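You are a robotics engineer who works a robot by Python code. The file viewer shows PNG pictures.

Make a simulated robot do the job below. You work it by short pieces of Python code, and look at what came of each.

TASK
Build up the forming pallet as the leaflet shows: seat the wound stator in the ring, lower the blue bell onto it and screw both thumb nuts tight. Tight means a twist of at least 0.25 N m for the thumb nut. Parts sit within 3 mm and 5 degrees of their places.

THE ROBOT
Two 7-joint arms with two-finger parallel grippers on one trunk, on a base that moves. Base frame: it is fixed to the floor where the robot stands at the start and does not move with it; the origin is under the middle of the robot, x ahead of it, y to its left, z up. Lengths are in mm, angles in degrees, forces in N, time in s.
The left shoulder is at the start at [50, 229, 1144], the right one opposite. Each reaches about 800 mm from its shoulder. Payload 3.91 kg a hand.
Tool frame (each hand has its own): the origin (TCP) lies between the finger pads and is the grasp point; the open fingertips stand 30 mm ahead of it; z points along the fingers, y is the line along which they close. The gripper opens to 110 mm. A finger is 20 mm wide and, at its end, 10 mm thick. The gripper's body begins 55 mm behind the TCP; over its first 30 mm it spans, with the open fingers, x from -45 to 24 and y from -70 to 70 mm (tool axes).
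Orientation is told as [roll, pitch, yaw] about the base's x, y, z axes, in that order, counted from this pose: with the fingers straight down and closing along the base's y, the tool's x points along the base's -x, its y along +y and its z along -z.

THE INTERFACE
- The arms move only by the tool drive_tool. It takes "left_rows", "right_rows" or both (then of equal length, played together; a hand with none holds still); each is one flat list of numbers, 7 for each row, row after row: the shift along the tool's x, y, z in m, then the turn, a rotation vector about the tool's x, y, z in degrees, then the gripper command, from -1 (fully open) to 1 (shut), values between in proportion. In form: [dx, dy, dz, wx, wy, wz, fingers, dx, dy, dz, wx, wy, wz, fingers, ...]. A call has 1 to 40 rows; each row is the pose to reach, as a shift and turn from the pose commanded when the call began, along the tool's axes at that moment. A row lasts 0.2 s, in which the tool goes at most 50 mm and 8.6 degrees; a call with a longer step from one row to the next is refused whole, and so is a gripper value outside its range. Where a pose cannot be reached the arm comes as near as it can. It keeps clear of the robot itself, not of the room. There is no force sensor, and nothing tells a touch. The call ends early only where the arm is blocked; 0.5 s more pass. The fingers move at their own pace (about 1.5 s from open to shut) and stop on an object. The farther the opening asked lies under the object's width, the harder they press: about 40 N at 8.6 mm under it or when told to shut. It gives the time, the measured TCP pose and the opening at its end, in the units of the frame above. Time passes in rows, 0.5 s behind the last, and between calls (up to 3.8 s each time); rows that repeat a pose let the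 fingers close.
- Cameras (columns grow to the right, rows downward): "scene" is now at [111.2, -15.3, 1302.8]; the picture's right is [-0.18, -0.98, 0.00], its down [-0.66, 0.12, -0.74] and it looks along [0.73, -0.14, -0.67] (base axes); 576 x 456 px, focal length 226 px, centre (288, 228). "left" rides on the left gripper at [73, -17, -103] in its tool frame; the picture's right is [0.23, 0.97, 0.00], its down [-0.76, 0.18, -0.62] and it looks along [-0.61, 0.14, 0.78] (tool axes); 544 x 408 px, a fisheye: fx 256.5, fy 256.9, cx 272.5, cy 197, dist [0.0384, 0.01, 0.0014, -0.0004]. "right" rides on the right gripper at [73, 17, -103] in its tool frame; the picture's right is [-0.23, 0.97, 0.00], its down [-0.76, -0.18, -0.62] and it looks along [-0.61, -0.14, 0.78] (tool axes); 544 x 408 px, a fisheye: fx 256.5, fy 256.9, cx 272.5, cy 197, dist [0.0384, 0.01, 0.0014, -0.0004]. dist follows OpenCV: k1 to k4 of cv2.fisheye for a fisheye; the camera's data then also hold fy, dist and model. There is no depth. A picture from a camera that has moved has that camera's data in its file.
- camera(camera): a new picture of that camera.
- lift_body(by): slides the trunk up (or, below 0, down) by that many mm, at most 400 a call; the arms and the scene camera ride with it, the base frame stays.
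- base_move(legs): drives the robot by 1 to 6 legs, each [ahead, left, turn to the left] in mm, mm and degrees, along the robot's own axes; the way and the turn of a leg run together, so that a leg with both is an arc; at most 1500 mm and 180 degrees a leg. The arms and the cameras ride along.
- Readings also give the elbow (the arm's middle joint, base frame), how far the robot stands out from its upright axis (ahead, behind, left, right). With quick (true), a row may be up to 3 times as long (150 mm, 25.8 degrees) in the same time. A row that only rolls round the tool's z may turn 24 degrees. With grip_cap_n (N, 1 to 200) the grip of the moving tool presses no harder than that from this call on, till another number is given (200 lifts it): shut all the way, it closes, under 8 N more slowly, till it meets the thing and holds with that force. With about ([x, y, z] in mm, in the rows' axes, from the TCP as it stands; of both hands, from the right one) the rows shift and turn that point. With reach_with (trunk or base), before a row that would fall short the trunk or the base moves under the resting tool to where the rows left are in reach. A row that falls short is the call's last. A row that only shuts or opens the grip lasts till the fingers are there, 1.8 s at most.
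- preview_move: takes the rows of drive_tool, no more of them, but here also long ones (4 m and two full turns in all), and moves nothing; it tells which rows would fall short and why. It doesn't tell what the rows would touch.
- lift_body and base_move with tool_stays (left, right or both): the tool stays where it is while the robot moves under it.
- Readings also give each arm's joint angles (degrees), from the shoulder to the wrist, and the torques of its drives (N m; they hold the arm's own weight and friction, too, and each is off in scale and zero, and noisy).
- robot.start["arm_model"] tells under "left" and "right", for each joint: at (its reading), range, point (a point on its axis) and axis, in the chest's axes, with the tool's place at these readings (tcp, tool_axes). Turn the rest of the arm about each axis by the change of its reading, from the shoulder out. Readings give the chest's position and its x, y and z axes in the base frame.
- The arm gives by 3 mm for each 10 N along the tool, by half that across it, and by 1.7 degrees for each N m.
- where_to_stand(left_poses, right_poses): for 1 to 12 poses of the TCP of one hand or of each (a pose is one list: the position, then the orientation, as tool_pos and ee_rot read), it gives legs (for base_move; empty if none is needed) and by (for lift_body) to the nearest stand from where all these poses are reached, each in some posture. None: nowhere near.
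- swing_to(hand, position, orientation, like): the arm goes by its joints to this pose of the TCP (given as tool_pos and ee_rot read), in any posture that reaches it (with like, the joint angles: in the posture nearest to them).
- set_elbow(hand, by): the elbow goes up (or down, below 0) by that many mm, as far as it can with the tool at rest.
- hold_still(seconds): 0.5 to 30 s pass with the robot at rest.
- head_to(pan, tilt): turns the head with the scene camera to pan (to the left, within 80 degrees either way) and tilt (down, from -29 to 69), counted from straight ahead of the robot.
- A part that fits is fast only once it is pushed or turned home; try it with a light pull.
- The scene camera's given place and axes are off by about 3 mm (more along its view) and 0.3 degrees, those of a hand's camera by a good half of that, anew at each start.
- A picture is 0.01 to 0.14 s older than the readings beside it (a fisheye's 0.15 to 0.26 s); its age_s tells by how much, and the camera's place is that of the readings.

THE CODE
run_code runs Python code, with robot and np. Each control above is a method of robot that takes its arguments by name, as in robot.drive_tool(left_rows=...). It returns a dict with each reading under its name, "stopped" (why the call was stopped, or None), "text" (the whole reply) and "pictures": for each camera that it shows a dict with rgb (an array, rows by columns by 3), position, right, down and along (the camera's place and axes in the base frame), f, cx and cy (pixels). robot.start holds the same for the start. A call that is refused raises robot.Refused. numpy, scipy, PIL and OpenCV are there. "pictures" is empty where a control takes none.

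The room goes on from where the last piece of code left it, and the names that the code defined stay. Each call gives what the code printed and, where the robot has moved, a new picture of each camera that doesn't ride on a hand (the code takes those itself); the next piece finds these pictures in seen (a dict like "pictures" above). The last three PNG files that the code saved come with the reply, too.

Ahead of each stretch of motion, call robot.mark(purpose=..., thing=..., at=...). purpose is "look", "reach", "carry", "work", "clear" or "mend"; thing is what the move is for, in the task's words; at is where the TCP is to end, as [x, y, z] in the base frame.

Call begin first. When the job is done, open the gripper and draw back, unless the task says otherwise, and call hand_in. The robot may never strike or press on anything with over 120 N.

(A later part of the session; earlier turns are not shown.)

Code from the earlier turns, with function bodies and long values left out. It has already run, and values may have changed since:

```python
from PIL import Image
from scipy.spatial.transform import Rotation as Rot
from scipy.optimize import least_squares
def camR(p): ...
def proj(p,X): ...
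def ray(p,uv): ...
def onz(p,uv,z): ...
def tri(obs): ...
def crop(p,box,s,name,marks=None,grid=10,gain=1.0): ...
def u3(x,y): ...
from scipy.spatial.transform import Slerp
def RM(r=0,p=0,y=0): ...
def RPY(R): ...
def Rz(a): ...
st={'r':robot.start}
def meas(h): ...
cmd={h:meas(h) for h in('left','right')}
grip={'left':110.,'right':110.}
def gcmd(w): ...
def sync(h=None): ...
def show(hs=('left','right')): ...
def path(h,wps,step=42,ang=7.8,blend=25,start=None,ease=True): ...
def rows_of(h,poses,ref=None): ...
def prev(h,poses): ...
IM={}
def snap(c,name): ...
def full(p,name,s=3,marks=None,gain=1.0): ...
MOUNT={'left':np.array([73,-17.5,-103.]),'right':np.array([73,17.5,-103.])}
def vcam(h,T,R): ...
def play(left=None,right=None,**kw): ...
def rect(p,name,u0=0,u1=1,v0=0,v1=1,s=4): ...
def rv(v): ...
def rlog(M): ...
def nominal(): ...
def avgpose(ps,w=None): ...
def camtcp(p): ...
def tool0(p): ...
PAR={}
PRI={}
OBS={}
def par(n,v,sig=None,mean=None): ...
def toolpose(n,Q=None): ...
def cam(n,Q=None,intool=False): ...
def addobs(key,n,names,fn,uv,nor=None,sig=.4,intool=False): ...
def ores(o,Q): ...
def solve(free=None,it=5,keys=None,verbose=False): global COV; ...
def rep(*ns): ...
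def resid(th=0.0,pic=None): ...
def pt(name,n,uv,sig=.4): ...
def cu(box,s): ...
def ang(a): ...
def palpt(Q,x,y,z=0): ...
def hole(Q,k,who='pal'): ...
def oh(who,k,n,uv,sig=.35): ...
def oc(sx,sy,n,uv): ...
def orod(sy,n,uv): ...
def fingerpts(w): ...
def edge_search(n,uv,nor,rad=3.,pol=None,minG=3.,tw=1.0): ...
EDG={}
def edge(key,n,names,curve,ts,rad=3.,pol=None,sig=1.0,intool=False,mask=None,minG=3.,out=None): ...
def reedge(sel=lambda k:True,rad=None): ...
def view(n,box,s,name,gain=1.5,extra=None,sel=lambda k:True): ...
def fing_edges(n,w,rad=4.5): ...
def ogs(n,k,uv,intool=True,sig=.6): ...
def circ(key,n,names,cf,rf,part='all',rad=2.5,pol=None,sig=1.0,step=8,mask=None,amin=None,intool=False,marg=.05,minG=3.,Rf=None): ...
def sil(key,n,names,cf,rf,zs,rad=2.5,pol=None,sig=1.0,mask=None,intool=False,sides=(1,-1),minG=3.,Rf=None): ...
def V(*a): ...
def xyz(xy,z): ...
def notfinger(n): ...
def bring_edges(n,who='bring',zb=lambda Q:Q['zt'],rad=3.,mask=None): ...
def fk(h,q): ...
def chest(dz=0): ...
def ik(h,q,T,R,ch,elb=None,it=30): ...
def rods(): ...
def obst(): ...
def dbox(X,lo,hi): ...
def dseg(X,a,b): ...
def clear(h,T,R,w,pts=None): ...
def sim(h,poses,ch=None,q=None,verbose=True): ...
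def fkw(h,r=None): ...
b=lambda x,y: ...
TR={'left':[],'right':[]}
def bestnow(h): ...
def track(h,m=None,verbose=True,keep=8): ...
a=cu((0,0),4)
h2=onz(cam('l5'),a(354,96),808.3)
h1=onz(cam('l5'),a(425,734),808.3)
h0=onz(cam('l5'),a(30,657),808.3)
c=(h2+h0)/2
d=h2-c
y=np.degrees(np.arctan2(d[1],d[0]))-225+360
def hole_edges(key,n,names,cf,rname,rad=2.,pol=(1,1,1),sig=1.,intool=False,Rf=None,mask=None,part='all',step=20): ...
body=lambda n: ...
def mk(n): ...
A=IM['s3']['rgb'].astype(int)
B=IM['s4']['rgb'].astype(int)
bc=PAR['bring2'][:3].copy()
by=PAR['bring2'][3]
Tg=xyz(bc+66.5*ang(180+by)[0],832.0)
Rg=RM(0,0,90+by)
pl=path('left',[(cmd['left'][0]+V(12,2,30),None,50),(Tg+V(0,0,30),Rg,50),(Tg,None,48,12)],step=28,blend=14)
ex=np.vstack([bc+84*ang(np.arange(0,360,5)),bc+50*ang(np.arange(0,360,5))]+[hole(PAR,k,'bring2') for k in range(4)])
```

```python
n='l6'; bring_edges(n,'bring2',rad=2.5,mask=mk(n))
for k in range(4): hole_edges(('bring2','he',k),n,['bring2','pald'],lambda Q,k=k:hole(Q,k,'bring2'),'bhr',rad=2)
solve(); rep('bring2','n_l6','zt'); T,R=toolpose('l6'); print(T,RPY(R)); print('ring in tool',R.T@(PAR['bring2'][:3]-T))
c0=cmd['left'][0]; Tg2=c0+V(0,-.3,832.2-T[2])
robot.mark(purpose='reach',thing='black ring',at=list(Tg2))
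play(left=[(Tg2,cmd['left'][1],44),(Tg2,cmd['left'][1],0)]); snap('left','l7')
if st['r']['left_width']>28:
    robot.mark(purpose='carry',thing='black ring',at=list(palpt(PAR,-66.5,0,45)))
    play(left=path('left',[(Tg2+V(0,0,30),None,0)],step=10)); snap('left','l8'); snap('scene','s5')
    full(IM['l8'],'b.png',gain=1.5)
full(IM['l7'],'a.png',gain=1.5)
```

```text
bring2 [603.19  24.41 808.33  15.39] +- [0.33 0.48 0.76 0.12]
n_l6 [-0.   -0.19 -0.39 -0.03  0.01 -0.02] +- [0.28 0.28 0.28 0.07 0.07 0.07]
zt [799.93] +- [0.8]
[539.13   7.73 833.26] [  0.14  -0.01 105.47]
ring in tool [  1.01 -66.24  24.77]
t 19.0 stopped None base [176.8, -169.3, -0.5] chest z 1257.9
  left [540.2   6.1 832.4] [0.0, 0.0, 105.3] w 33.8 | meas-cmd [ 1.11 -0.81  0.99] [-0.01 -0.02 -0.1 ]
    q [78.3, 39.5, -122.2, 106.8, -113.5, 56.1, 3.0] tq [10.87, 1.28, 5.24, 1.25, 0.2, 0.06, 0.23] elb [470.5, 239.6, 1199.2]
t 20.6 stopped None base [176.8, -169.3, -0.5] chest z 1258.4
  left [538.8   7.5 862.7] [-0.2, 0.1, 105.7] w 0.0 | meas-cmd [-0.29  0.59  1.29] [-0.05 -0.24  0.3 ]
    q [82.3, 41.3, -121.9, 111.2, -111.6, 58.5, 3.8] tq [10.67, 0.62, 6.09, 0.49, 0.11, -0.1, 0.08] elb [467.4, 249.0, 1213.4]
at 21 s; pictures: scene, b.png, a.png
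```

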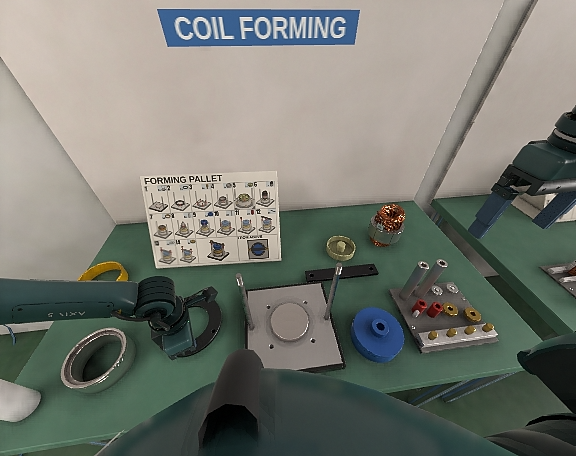

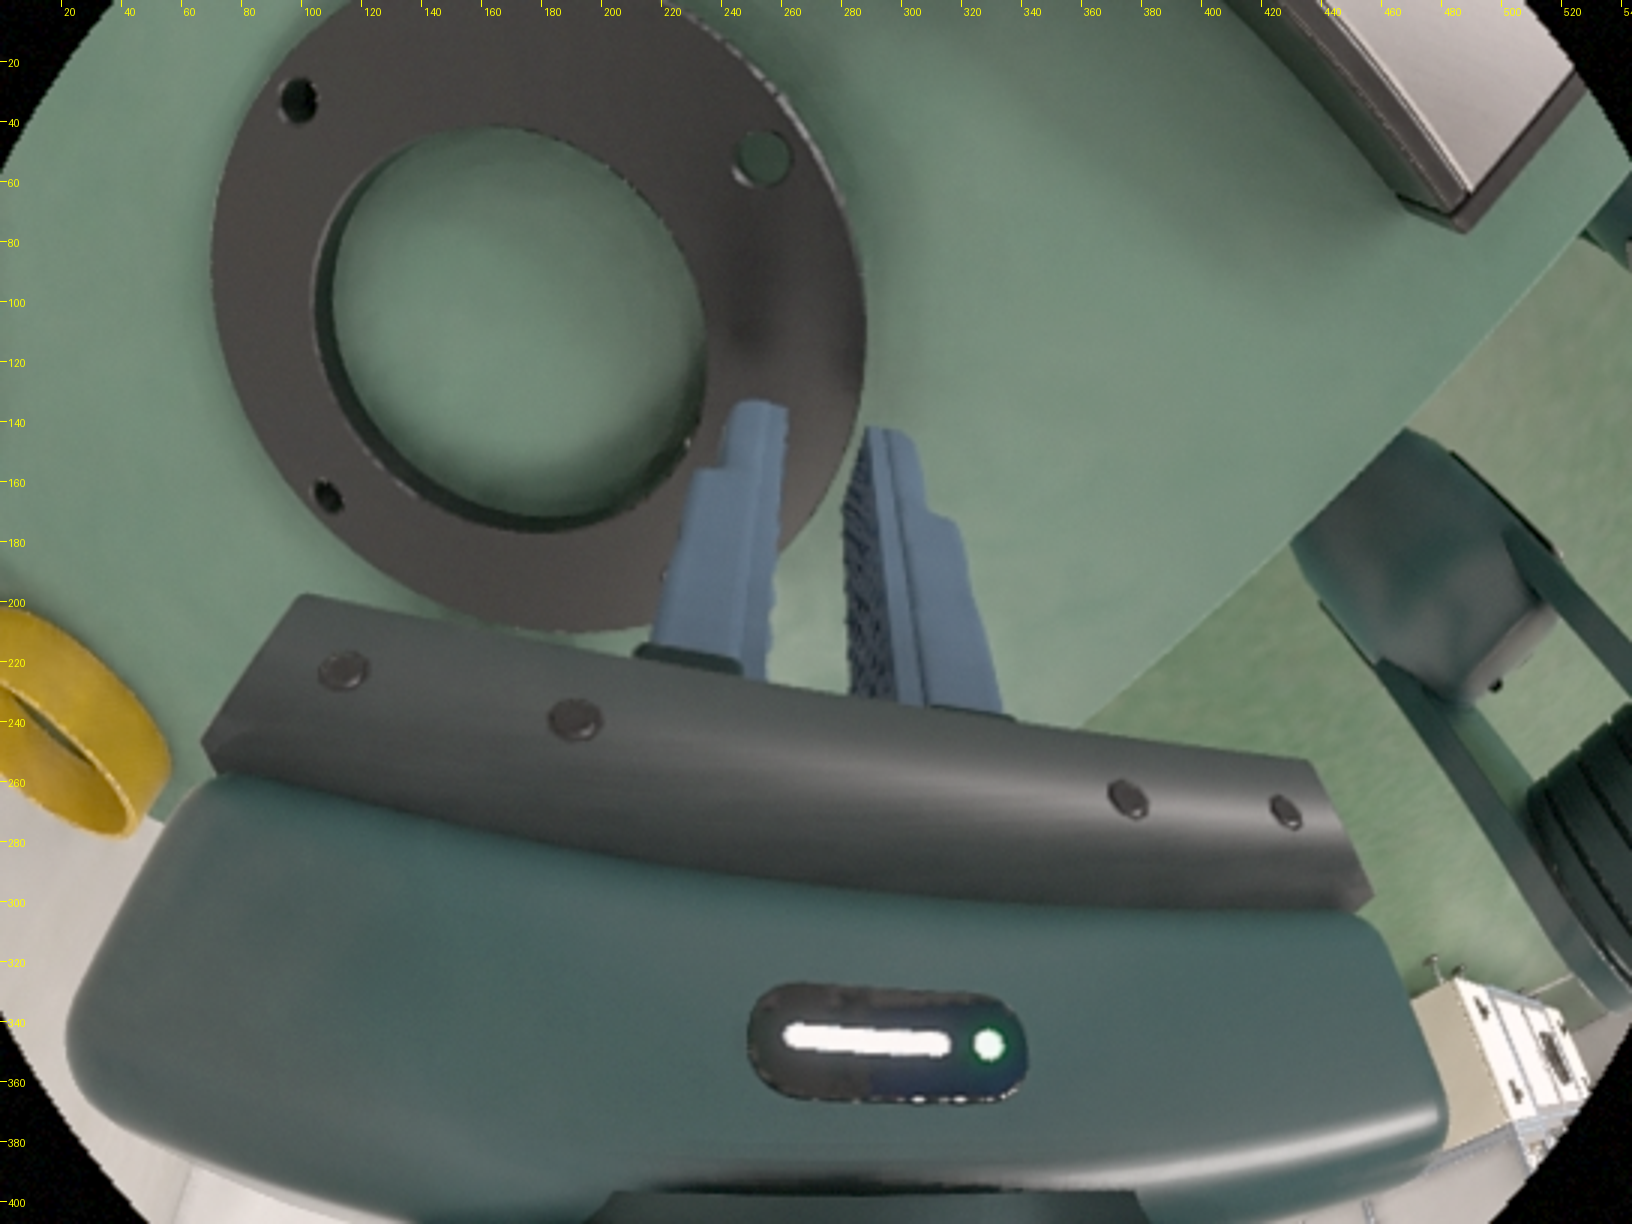

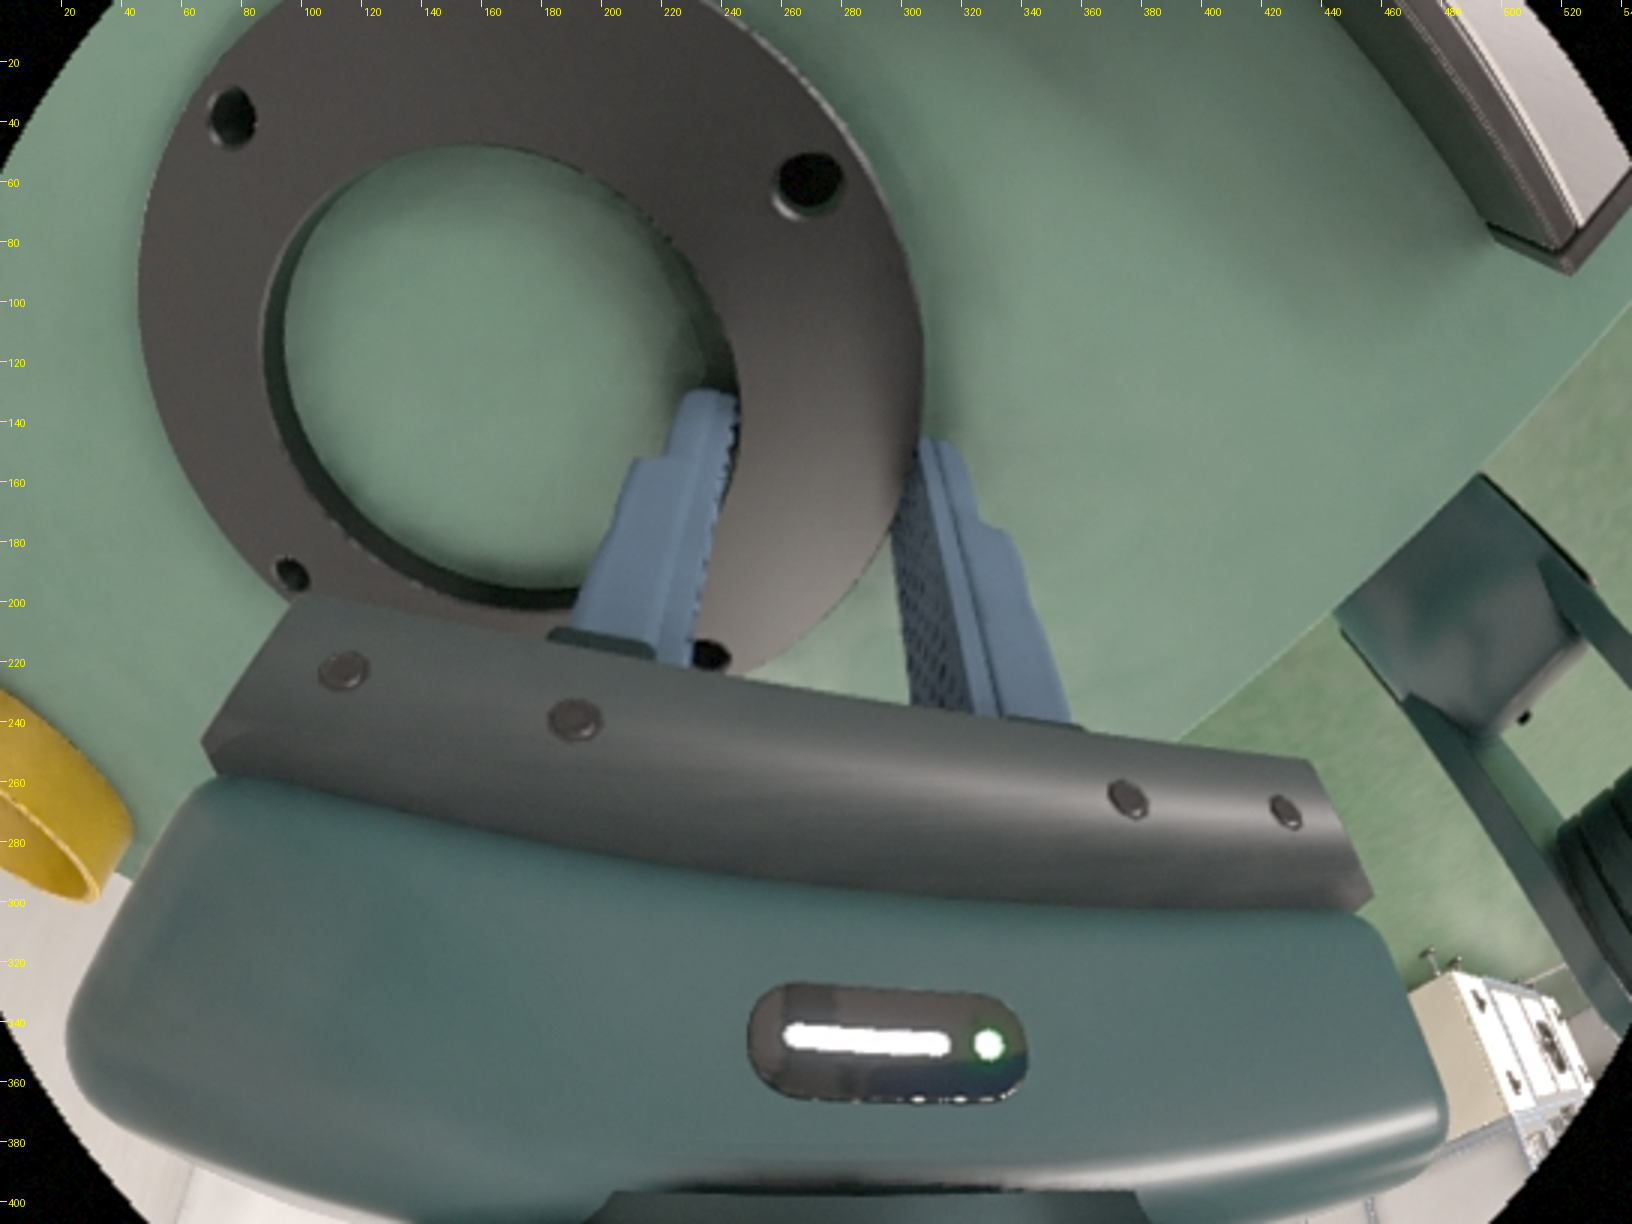

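```python
snap('left','l9'); print(IM['l9']['age_s'])
n='l9'; par('bring3',PAR['bring2'],[20,20,20,10])
ex=np.vstack([bc+84*ang(np.arange(0,360,5)),bc+50*ang(np.arange(0,360,5))]+[hole(PAR,k,'bring2') for k in range(4)])
view('l9',(0,0,400,260),4,'a.png',extra=ex)
```

```text
0.238
at 21 s; pictures: a.png
```

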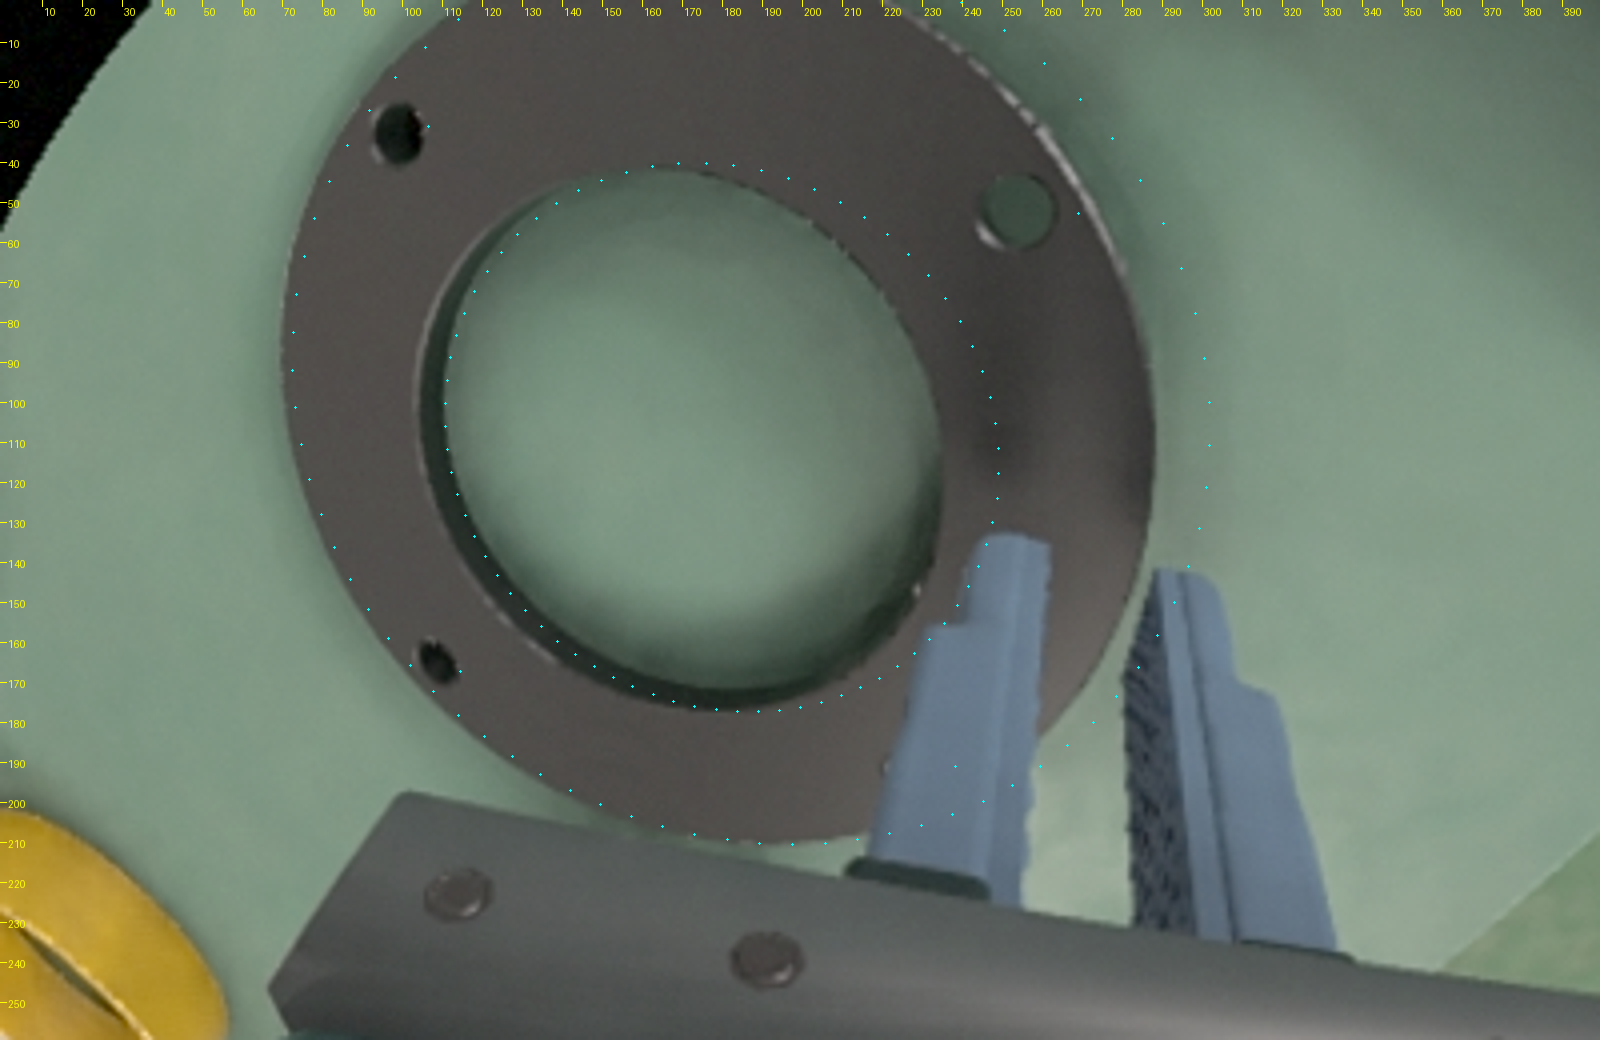

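```python
bc=V(613,27,808.3)
Th=xyz(bc,858)
pl=path('left',[(Th,RM(0,0,136),62)],step=25); q=sim('left',pl)
pc=PAR['pal'][:3]
pl2=path('left',[(xyz(bc,833),None),(xyz(bc,1085),None),(xyz(pc,1120),RM(0,0,117)),(xyz(pc,866),None)],start=pl[-1][:2],blend=50); pl2=[(a,b,78) for a,b,c in pl2]; q2=sim('left',pl2,q=q)
for e in(1200,1240,1280,1300):
    q3,err,pts=ik('left',q2,xyz(pc,866),RM(0,0,117),chest(),elb=e,it=100); print(e,np.round(q3),err,pts[3],clear('left',xyz(pc,866),RM(0,0,117),78,pts))
robot.mark(purpose='mend',thing='black ring',at=list(xyz(bc,833)))
grip['left']=62
play(left=[(a,b,62) for a,b,c in pl]); track('left'); snap('left','l10')
ex=np.vstack([bc+84*ang(np.arange(0,360,5)),bc+50*ang(np.arange(0,360,5))]+[bc+74*ang(15.4+45+90*k) for k in range(4)])
view('l10',(70,0,470,260),4,'a.png',extra=ex)
```

```text
left 5 rows; err 0.0 q [  80.   39. -116.   95. -102.   59.   17.] limit margins [ 88.  62.  26.  35.  54.  56. 155.] elbow [ 474.  241. 1207.] {'body': 90, 'wrist': 95, 'cam': 49, 'fing': 121, 'fore': 98, 'upper': 339}
left 19 rows; err 0.0 q [  80.   -3. -117.   82.  -97.   62.   26.] limit margins [ 65.  20.  30.  35.  62.  32. 144.] elbow [ 528.   26. 1197.] {'body': 36, 'wrist': 47, 'cam': 33, 'fing': 18, 'fore': 2, 'upper': 161}
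1200 [  81.   -3. -118.   82.  -96.   62.   26.] 0.001019855861368574 [ 528.62   24.25 1199.94] {'body': 36, 'wrist': 47, 'cam': 33, 'fing': 69, 'fore': 3, 'upper': 162}
1240 [  89.   -8. -129.   82.  -85.   52.   26.] 0.00087419277262162 [ 529.37   -1.93 1239.94] {'body': 36, 'wrist': 47, 'cam': 33, 'fing': 69, 'fore': 15, 'upper': 174}
1280 [  97.  -16. -140.   82.  -69.   40.   23.] 0.0012798315171129256 [ 518.36  -40.89 1279.91] {'body': 36, 'wrist': 47, 'cam': 33, 'fing': 69, 'fore': 28, 'upper': 191}
1300 [ 102.  -22. -147.   82.  -56.   34.   17.] 6.902582737962956 [ 504.56  -69.36 1299.89] {'body': 36, 'wrist': 47, 'cam': 33, 'fing': 69, 'fore': 39, 'upper': 203}
t 21.9 stopped None base [176.8, -169.3, -0.5] chest z 1258.3
  left [613.2  26.8 858.6] [-0.1, -0.2, 136.1] w 62.6 | meas-cmd [ 0.2 -0.2  0.6] [0.21 0.07 0.1 ]
    q [79.7, 39.3, -115.4, 94.8, -102.2, 59.6, 17.2] tq [11.73, 0.51, 6.26, 0.15, -0.03, 0.08, 0.1] elb [475.2, 240.5, 1203.9]
track left [-0.18 -0.02 -0.03  0.06  0.05  0.02] resid [-0.45 -0.31  0.  ] [0.16 0.13 0.07]
at 22 s; pictures: scene, a.png
```

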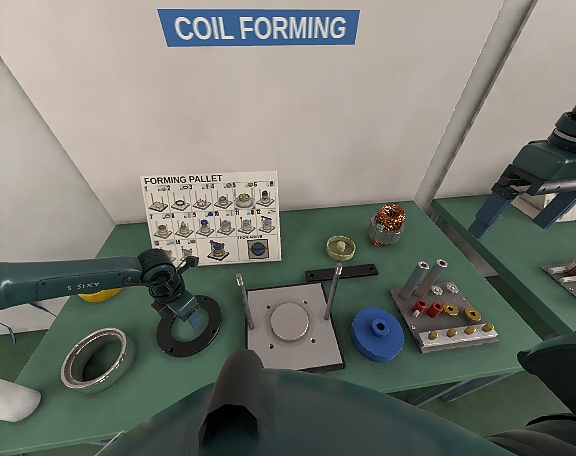

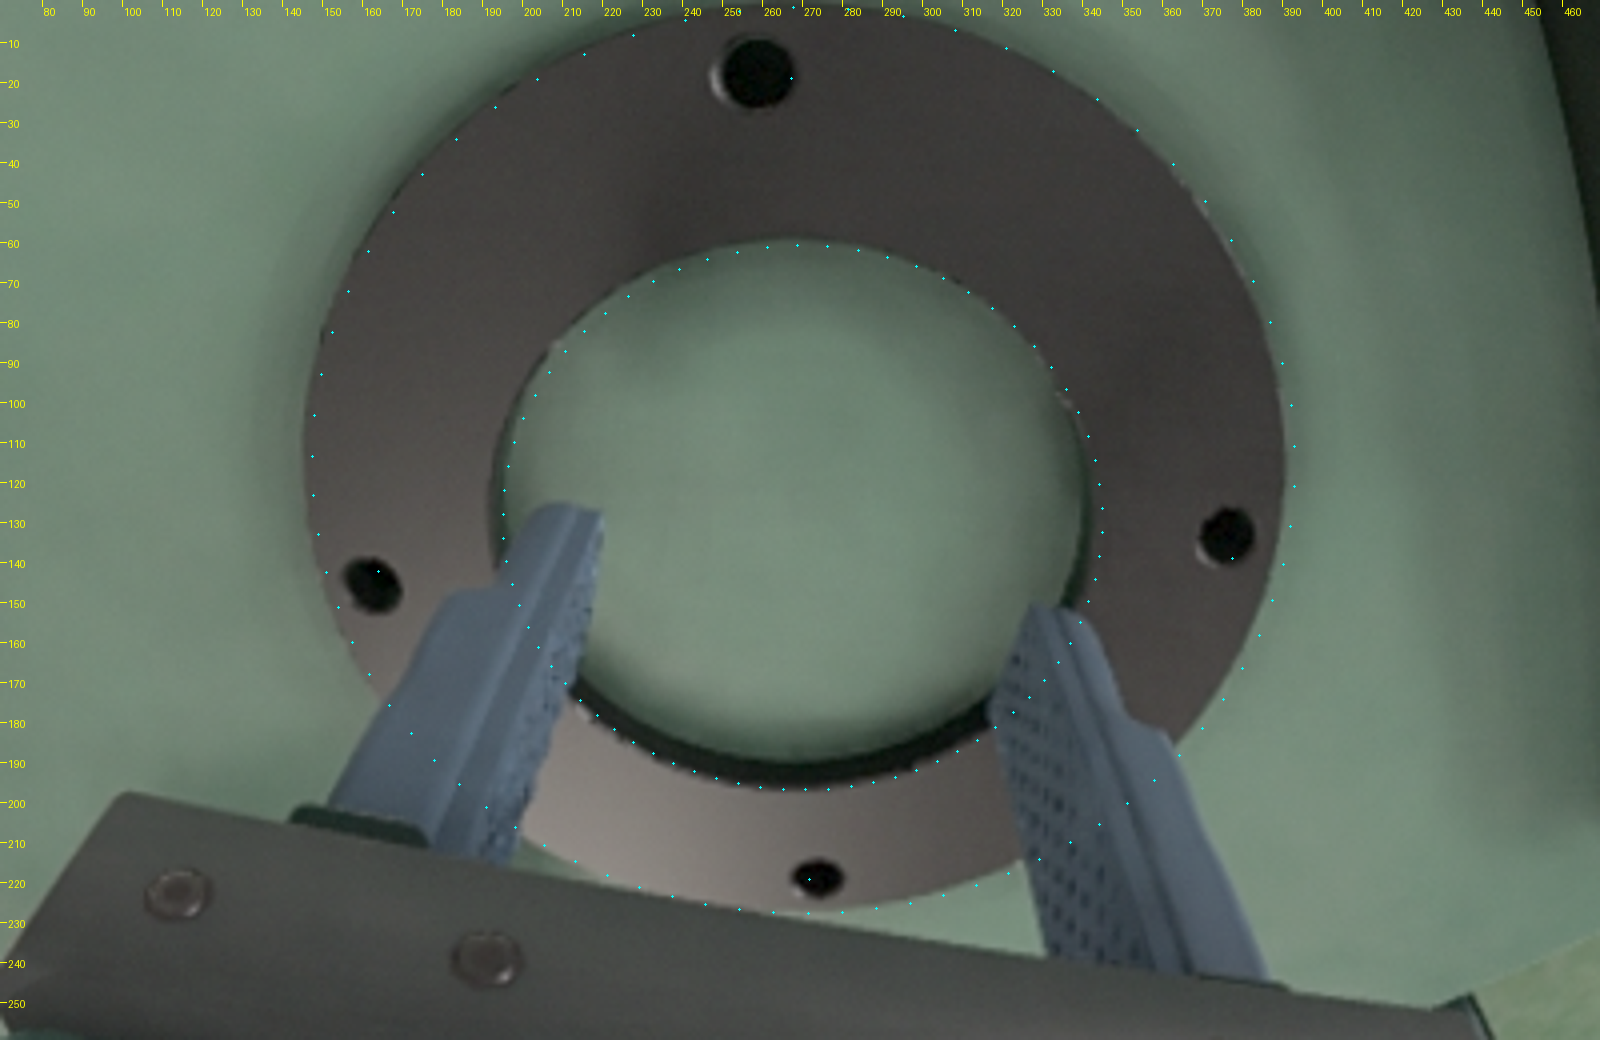

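```python
n='l10'; par('bring3',[614.5,27.5,808.3,17.8],[20,20,20,10])
bring_edges(n,'bring3',rad=4,mask=mk(n))
for k in range(4): hole_edges(('bring3','he',k),n,['bring3','pald'],lambda Q,k=k:hole(Q,k,'bring3'),'bhr',rad=3.5)
addobs('bring3z',n,['bring3','bring2'],lambda Q,c:np.array([[0,0,0.]])+c['position']+c['along']*100+c['right']*(Q['bring3'][2]-Q['bring2'][2]),[PAR['k_left'][0]+272.5,PAR['k_left'][1]+197],nor=np.array([[1.,0]]),sig=.05)
OBS.pop(('bring3z',n)); PRI['bring3'][1][2]=.3
solve(['bring3','n_l10']); reedge(lambda k:k[1]=='l10',2); solve(); rep('bring3','n_l10','zt','m_left','pal'); resid(.4,'l10')
snap('scene','s6'); c=cam('s6')
_,_,pts=ik('left',st['r']['left_joint angles'],*meas('left'),chest())
E,Wr=pts[3],pts[5]; ex=[]
for t in np.linspace(0,1,31):
    X=E+(Wr-E)*t; u=np.cross(Wr-E,X-c['position']); u/=np.linalg.norm(u)
    for r in(0,30,-30,45,-45): ex.append(X+u*r)
view('s6',(0,225,240,365),7,'a.png',extra=np.array(ex))
snap('right','r3'); crop(IM['r3'],(400,0,544,140),8,'b.png',gain=1.3)
```

```text
bring3 [614.66  27.88 808.32  17.83] +- [0.47 0.45 0.28 0.16]
n_l10 [-0.   -0.   -0.25 -0.04  0.   -0.  ] +- [0.4  0.4  0.29 0.08 0.08 0.08]
zt [799.84] +- [0.46]
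m_left [ 0.78  1.69 -0.08 -0.02  0.1  -0.13] +- [0.19 0.25 0.45 0.11 0.11 0.06]
pal [ 552.42 -238.55  822.07   -3.4 ] +- [0.4  0.32 0.75 0.09]
(('bring3', 'ot'), 'l10') rms 0.43 med 0.08 n 27
(('bring3', 'he', 0), 'l10') rms 0.74 med -0.38 n 18
(('bring3', 'he', 1), 'l10') rms 0.47 med -0.02 n 18
(('bring3', 'he', 3), 'l10') rms 0.60 med 0.38 n 18
at 22 s; pictures: a.png, b.png
```

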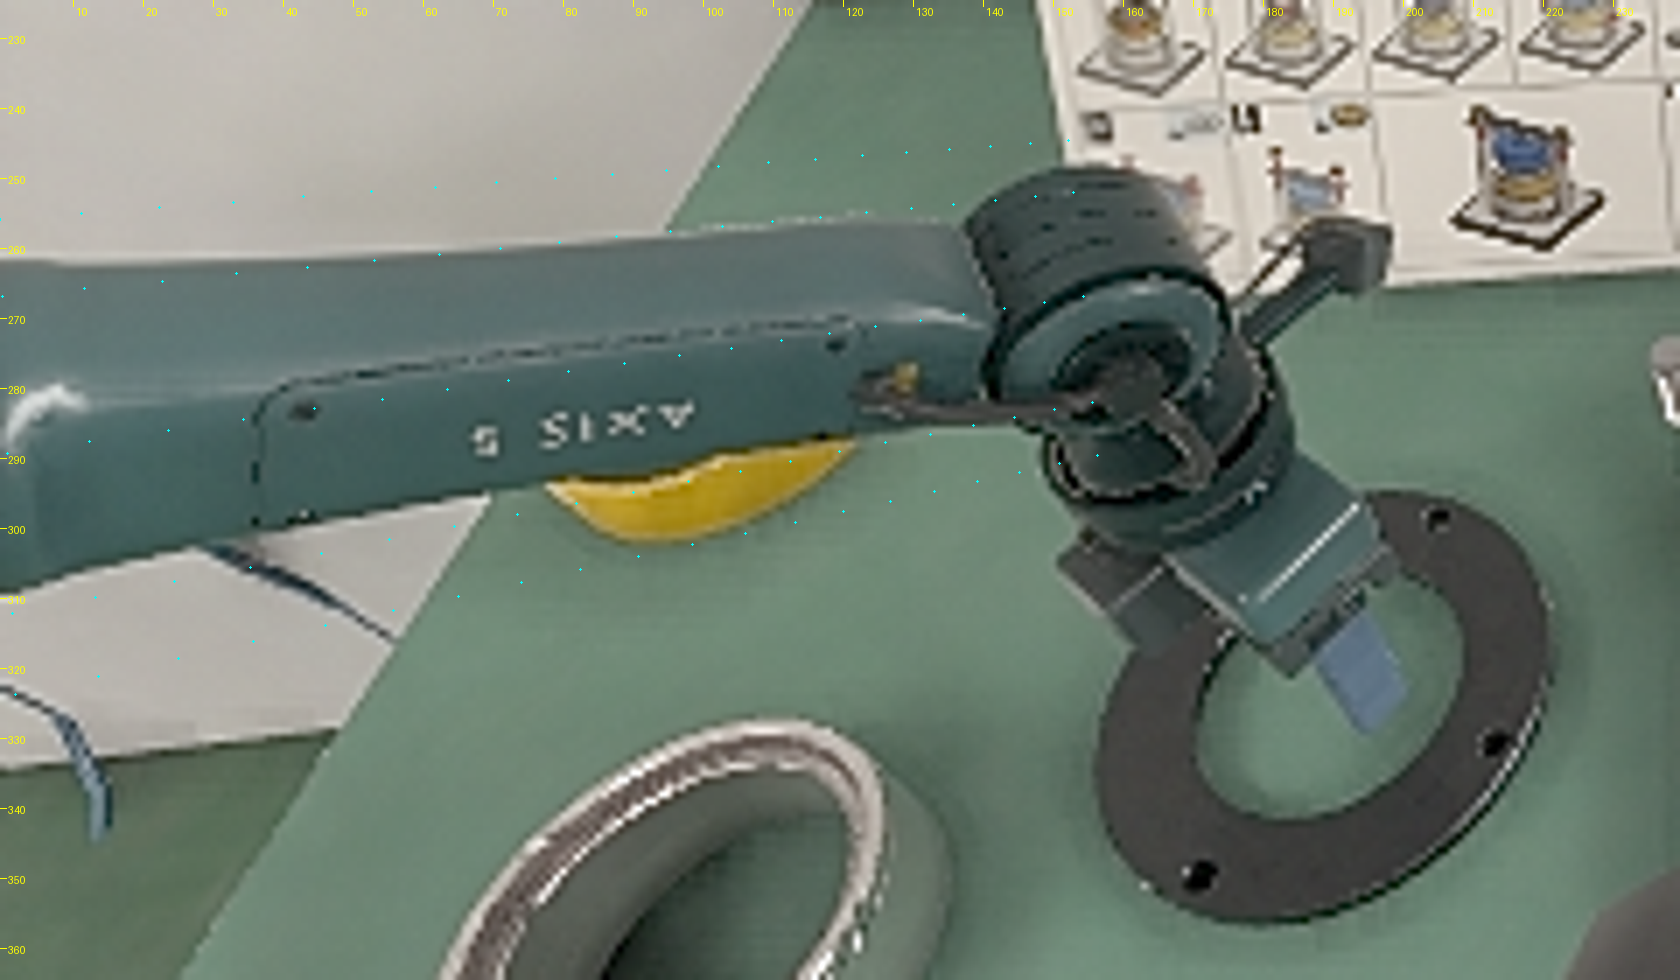

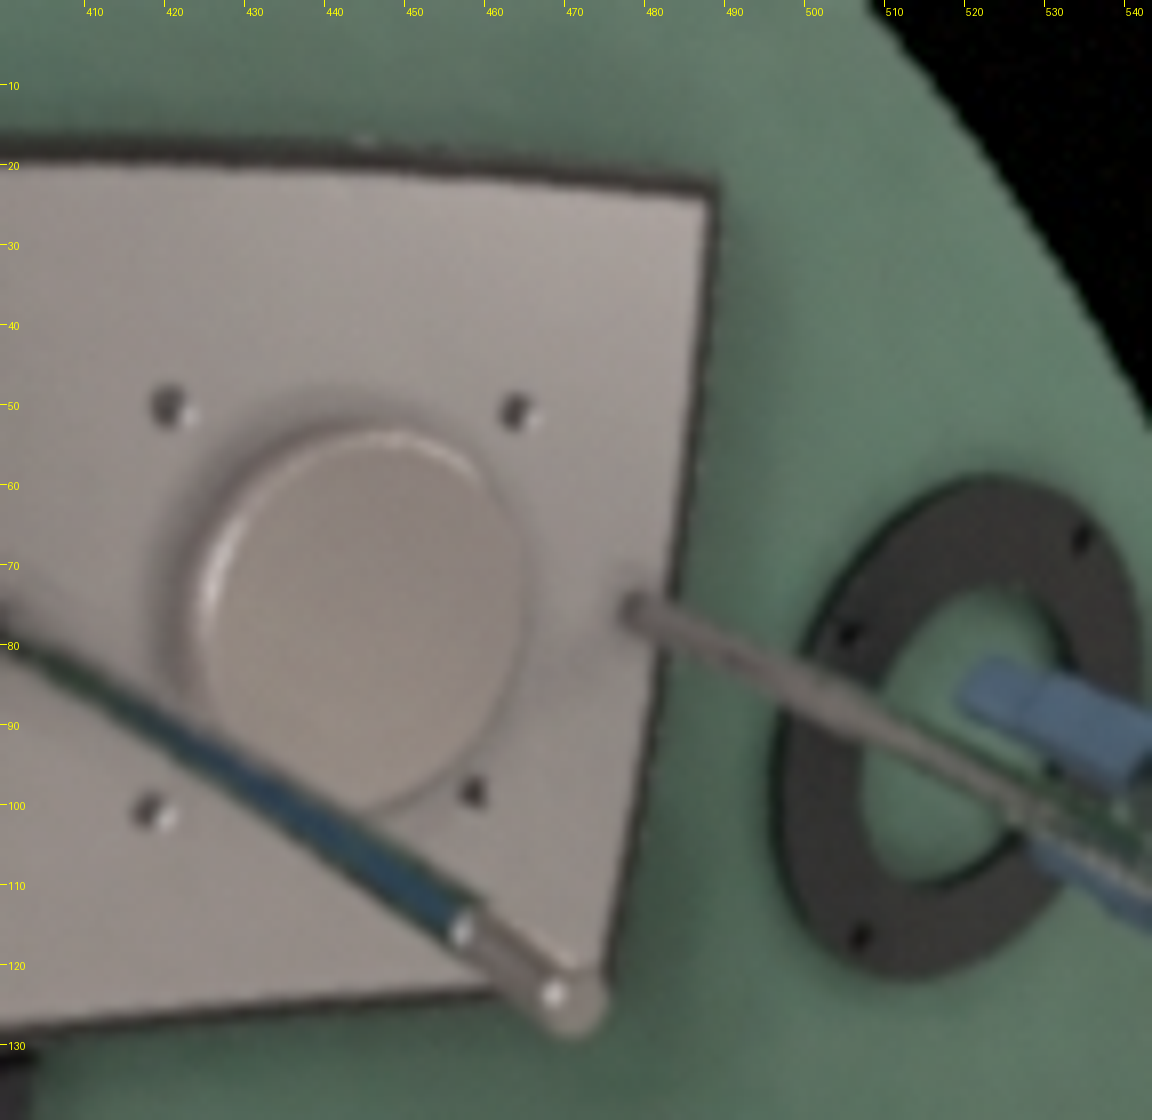

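```python
_clear=clear
def clear(h,T,R,w,pts=None):
    X,rs=obst(); Xt=(X-T)@R; c=MOUNT[h]
    d={'body':dbox(Xt,[-45,-72,-125],[26,72,-52])-rs,'wrist':dseg(Xt,V(0,0,-120),V(0,0,-200))-46-rs,'cam':dseg(Xt,c+V(7,0,-10),V(35,c[1]*.5,-140))-24-rs,
       'fing':np.minimum(dbox(Xt,[-11,w/2,-55],[11,w/2+17,30]),dbox(Xt,[-11,-w/2-17,-55],[11,-w/2,30]))-rs}
    if pts is not None: d['fore']=dseg(X,pts[3],pts[5])-33-rs; d['upper']=dseg(X,pts[1],pts[3])-55-rs
    return {k:round(float(v.min())) for k,v in d.items()}
bc=PAR['bring3'][:3].copy(); by=PAR['bring3'][3]; Rg=RM(0,0,117+by-PAR['pal'][3]); Tg=xyz(bc,832.2)
robot.mark(purpose='mend',thing='black ring',at=list(Tg))
play(left=path('left',[(Tg+V(0,0,12),Rg,68),(Tg,None,70,8)],step=14,ease=False)); snap('left','l11')
n='l11'; bring_edges(n,'bring3',rad=3,mask=mk(n))
for k in (1,3): hole_edges(('bring3','he',k),n,['bring3','pald'],lambda Q,k=k:hole(Q,k,'bring3'),'bhr',rad=2.5)
solve(['n_l11']); resid(0,'l11'); T,R=toolpose('l11'); d=R.T@(PAR['bring3'][:3]-T); print('ring in tool',d)
view('l11',(70,0,470,260),4,'a.png')
```

```text
t 22.9 stopped None base [176.8, -169.3, -0.5] chest z 1258.9
  left [616.3  27.3 830.7] [-0.1, -0.3, 138.0] w 69.3 | meas-cmd [ 1.64 -0.58 -1.5 ] [ 0.27  0.16 -0.23]
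    q [77.2, 37.1, -116.7, 90.7, -102.7, 56.6, 18.3] tq [12.04, 0.97, 6.12, 0.41, -0.05, -0.09, 0.12] elb [476.4, 231.9, 1192.5]
(('bring3', 'ot'), 'l11') rms 1.26 med 0.06 n 16
(('bring3', 'it'), 'l11') rms 0.76 med 0.28 n 4
(('bring3', 'ib'), 'l11') rms 1.51 med 0.49 n 15
ring in tool [-1.06  0.02 22.1 ]
at 23 s; pictures: scene, a.png
```

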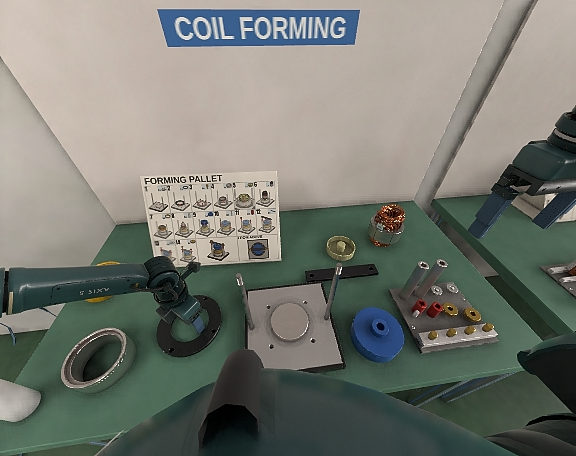

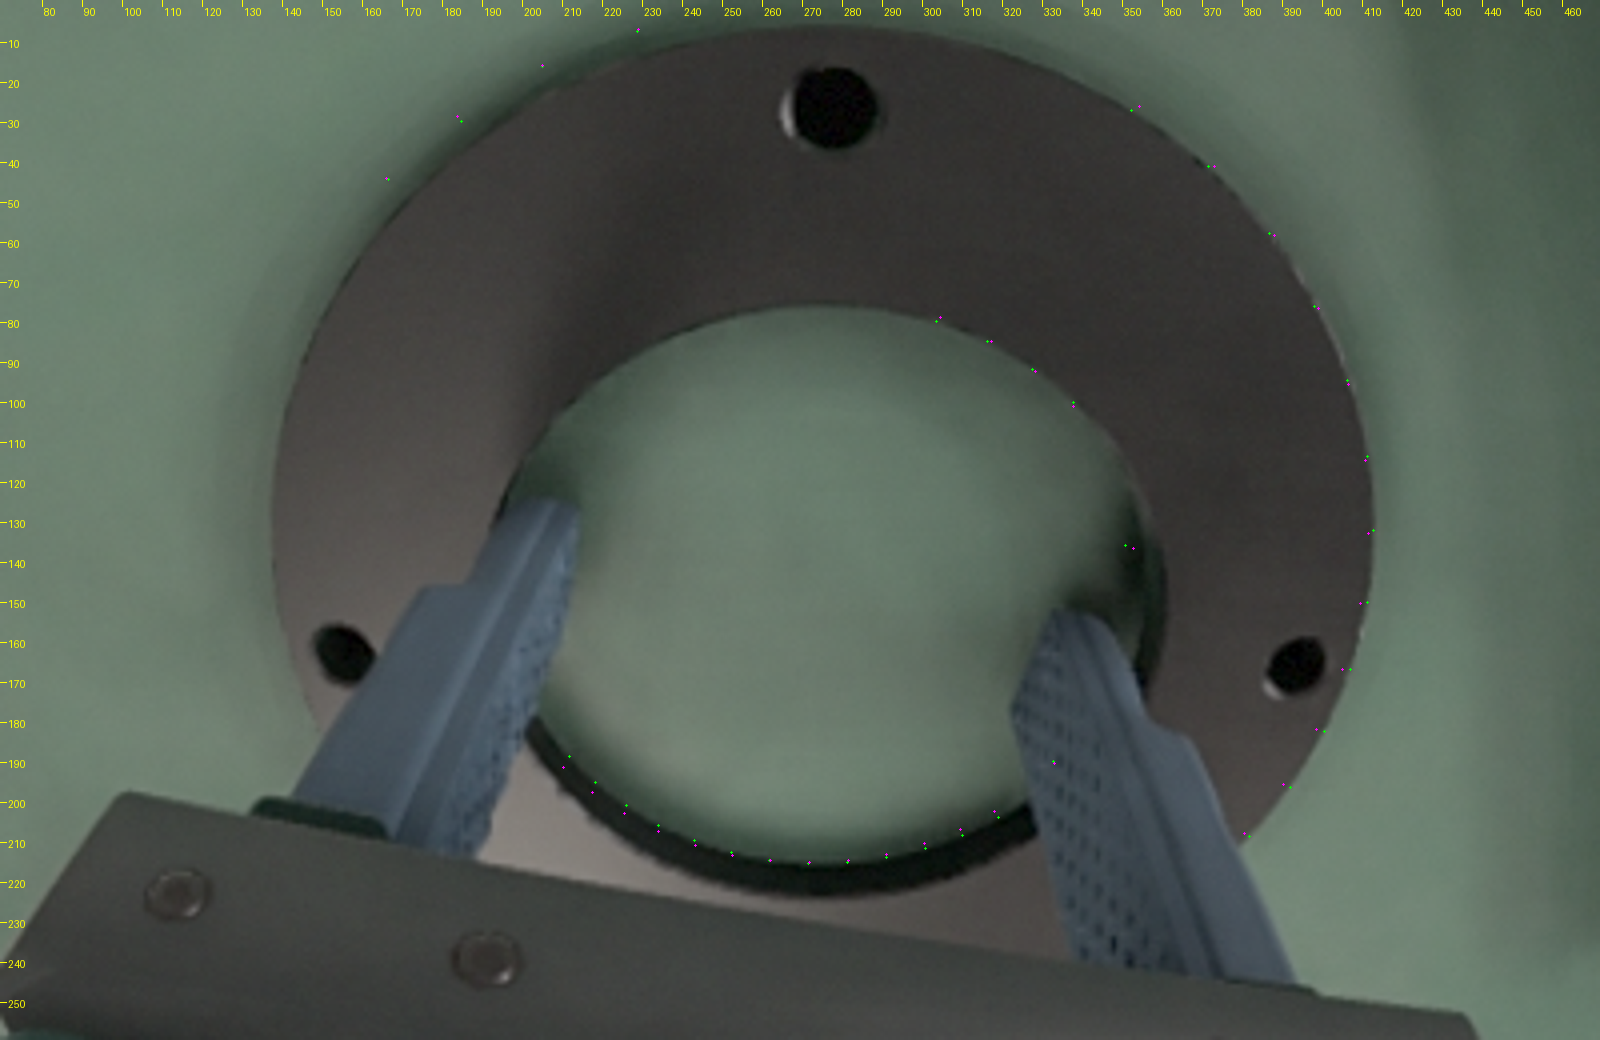

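```python
def drop(n):
    for k in [k for k in OBS if k[1]==n]: OBS.pop(k); EDG.pop(k,None)
    PAR.pop('n_'+n,None)
drop('l11'); IM['l11']['skipnom']=True
def path(h,wps,step=42,ang=7.8,blend=25,start=None,tail=(.6,.3,.08),head=(.45,),g0=None):
    p0,Rr0=start if start else cmd[h]; g0=grip[h] if g0 is None else g0
    ps=[np.array(p0,float)];Rs=[Rr0];gs=[g0];sp=[]
    for w in wps:
        ps.append(np.array(w[0],float) if w[0] is not None else ps[-1]); Rs.append(w[1] if len(w)>1 and w[1] is not None else Rs[-1]); gs.append(w[2] if len(w)>2 and w[2] is not None else gs[-1]); sp.append(w[3] if len(w)>3 else step)
    n=len(ps)-1; Ls=[np.linalg.norm(ps[i+1]-ps[i]) for i in range(n)]
    def lin(u):
        i=min(int(u),n-1); return ps[i]+(ps[i+1]-ps[i])*(u-i)
    def pos(u):
        k=int(round(u))
        if 0<k<n and min(Ls[k-1],Ls[k])>1e-3 and blend>0:
            a=min(blend/Ls[k-1],.45); b=min(blend/Ls[k],.45)
            if k-a<u<k+b:
                t=(u-k+a)/a*.5 if u<k else .5+(u-k)/b*.5
                return (1-t)**2*lin(k-a)+2*t*(1-t)*ps[k]+t*t*lin(k+b)
        return lin(u)
    sl=Slerp(range(n+1),Rot.from_matrix(np.array(Rs)))
    U=np.linspace(0,n,n*200+1); Pp=np.array([pos(u) for u in U]); RR=sl(U)
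    dp=np.linalg.norm(np.diff(Pp,axis=0),axis=1); da=np.degrees((RR[:-1].inv()*RR[1:]).magnitude())
    spu=np.array([sp[min(int(u),n-1)] for u in U[:-1]])
    c=np.r_[0,np.cumsum(np.maximum(np.maximum(dp/spu,da/ang),1e-7))]; T=c[-1]
    if T<.6: v=np.array([1.,.15] if len(tail) else [1.])
    elif T<1.4: v=np.array([.7,.55,.15] if len(tail) else [.7,.7])
    else: v=np.r_[head,np.ones(max(0,int(np.ceil(T-sum(head)-sum(tail)-1e-6)))),tail]
    s=np.cumsum(v)/v.sum()*T; us=np.clip(np.interp(s,c,U),0,n); us[-1]=n
    return [(pos(u),sl([u])[0].as_matrix(),float(np.interp(u,range(n+1),gs))) for u in us]
robot.mark(purpose='reach',thing='black ring',at=list(Tg))
play(left=[(Tg,Rg,96)]); snap('left','l12')
if 72<st['r']['left_width']<86:
    robot.mark(purpose='carry',thing='black ring',at=list(palpt(PAR,0,0,45)))
    play(left=path('left',[(Tg+V(0,0,25),None)],step=10)); snap('left','l13'); snap('scene','s7')
    crop(IM['l13'],(70,0,470,260),4,'b.png',gain=1.5)
crop(IM['l12'],(70,0,470,260),4,'a.png',gain=1.5)
```

```text
t 28.0 stopped None base [176.8, -169.3, -0.5] chest z 1258.9
  left [614.2  25.3 831.5] [0.5, -0.1, 138.2] w 77.6 | meas-cmd [-0.46 -2.58 -0.7 ] [-0.31  0.41 -0.03]
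    q [77.1, 37.4, -116.5, 90.8, -102.3, 56.3, 18.2] tq [12.68, 2.14, 6.01, -1.4, -0.53, 0.3, 0.05] elb [474.5, 233.2, 1193.6]
t 29.5 stopped None base [176.8, -169.3, -0.5] chest z 1259.3
  left [615.6  28.5 854.7] [0.2, -0.1, 138.4] w 77.6 | meas-cmd [ 0.94  0.62 -2.5 ] [-0.08  0.21  0.17]
    q [79.5, 39.3, -115.8, 94.0, -101.8, 58.7, 18.7] tq [16.32, 0.79, 8.88, 0.58, -0.03, 0.0, 0.06] elb [470.7, 241.2, 1205.0]
at 30 s; pictures: scene, b.png, a.png
```

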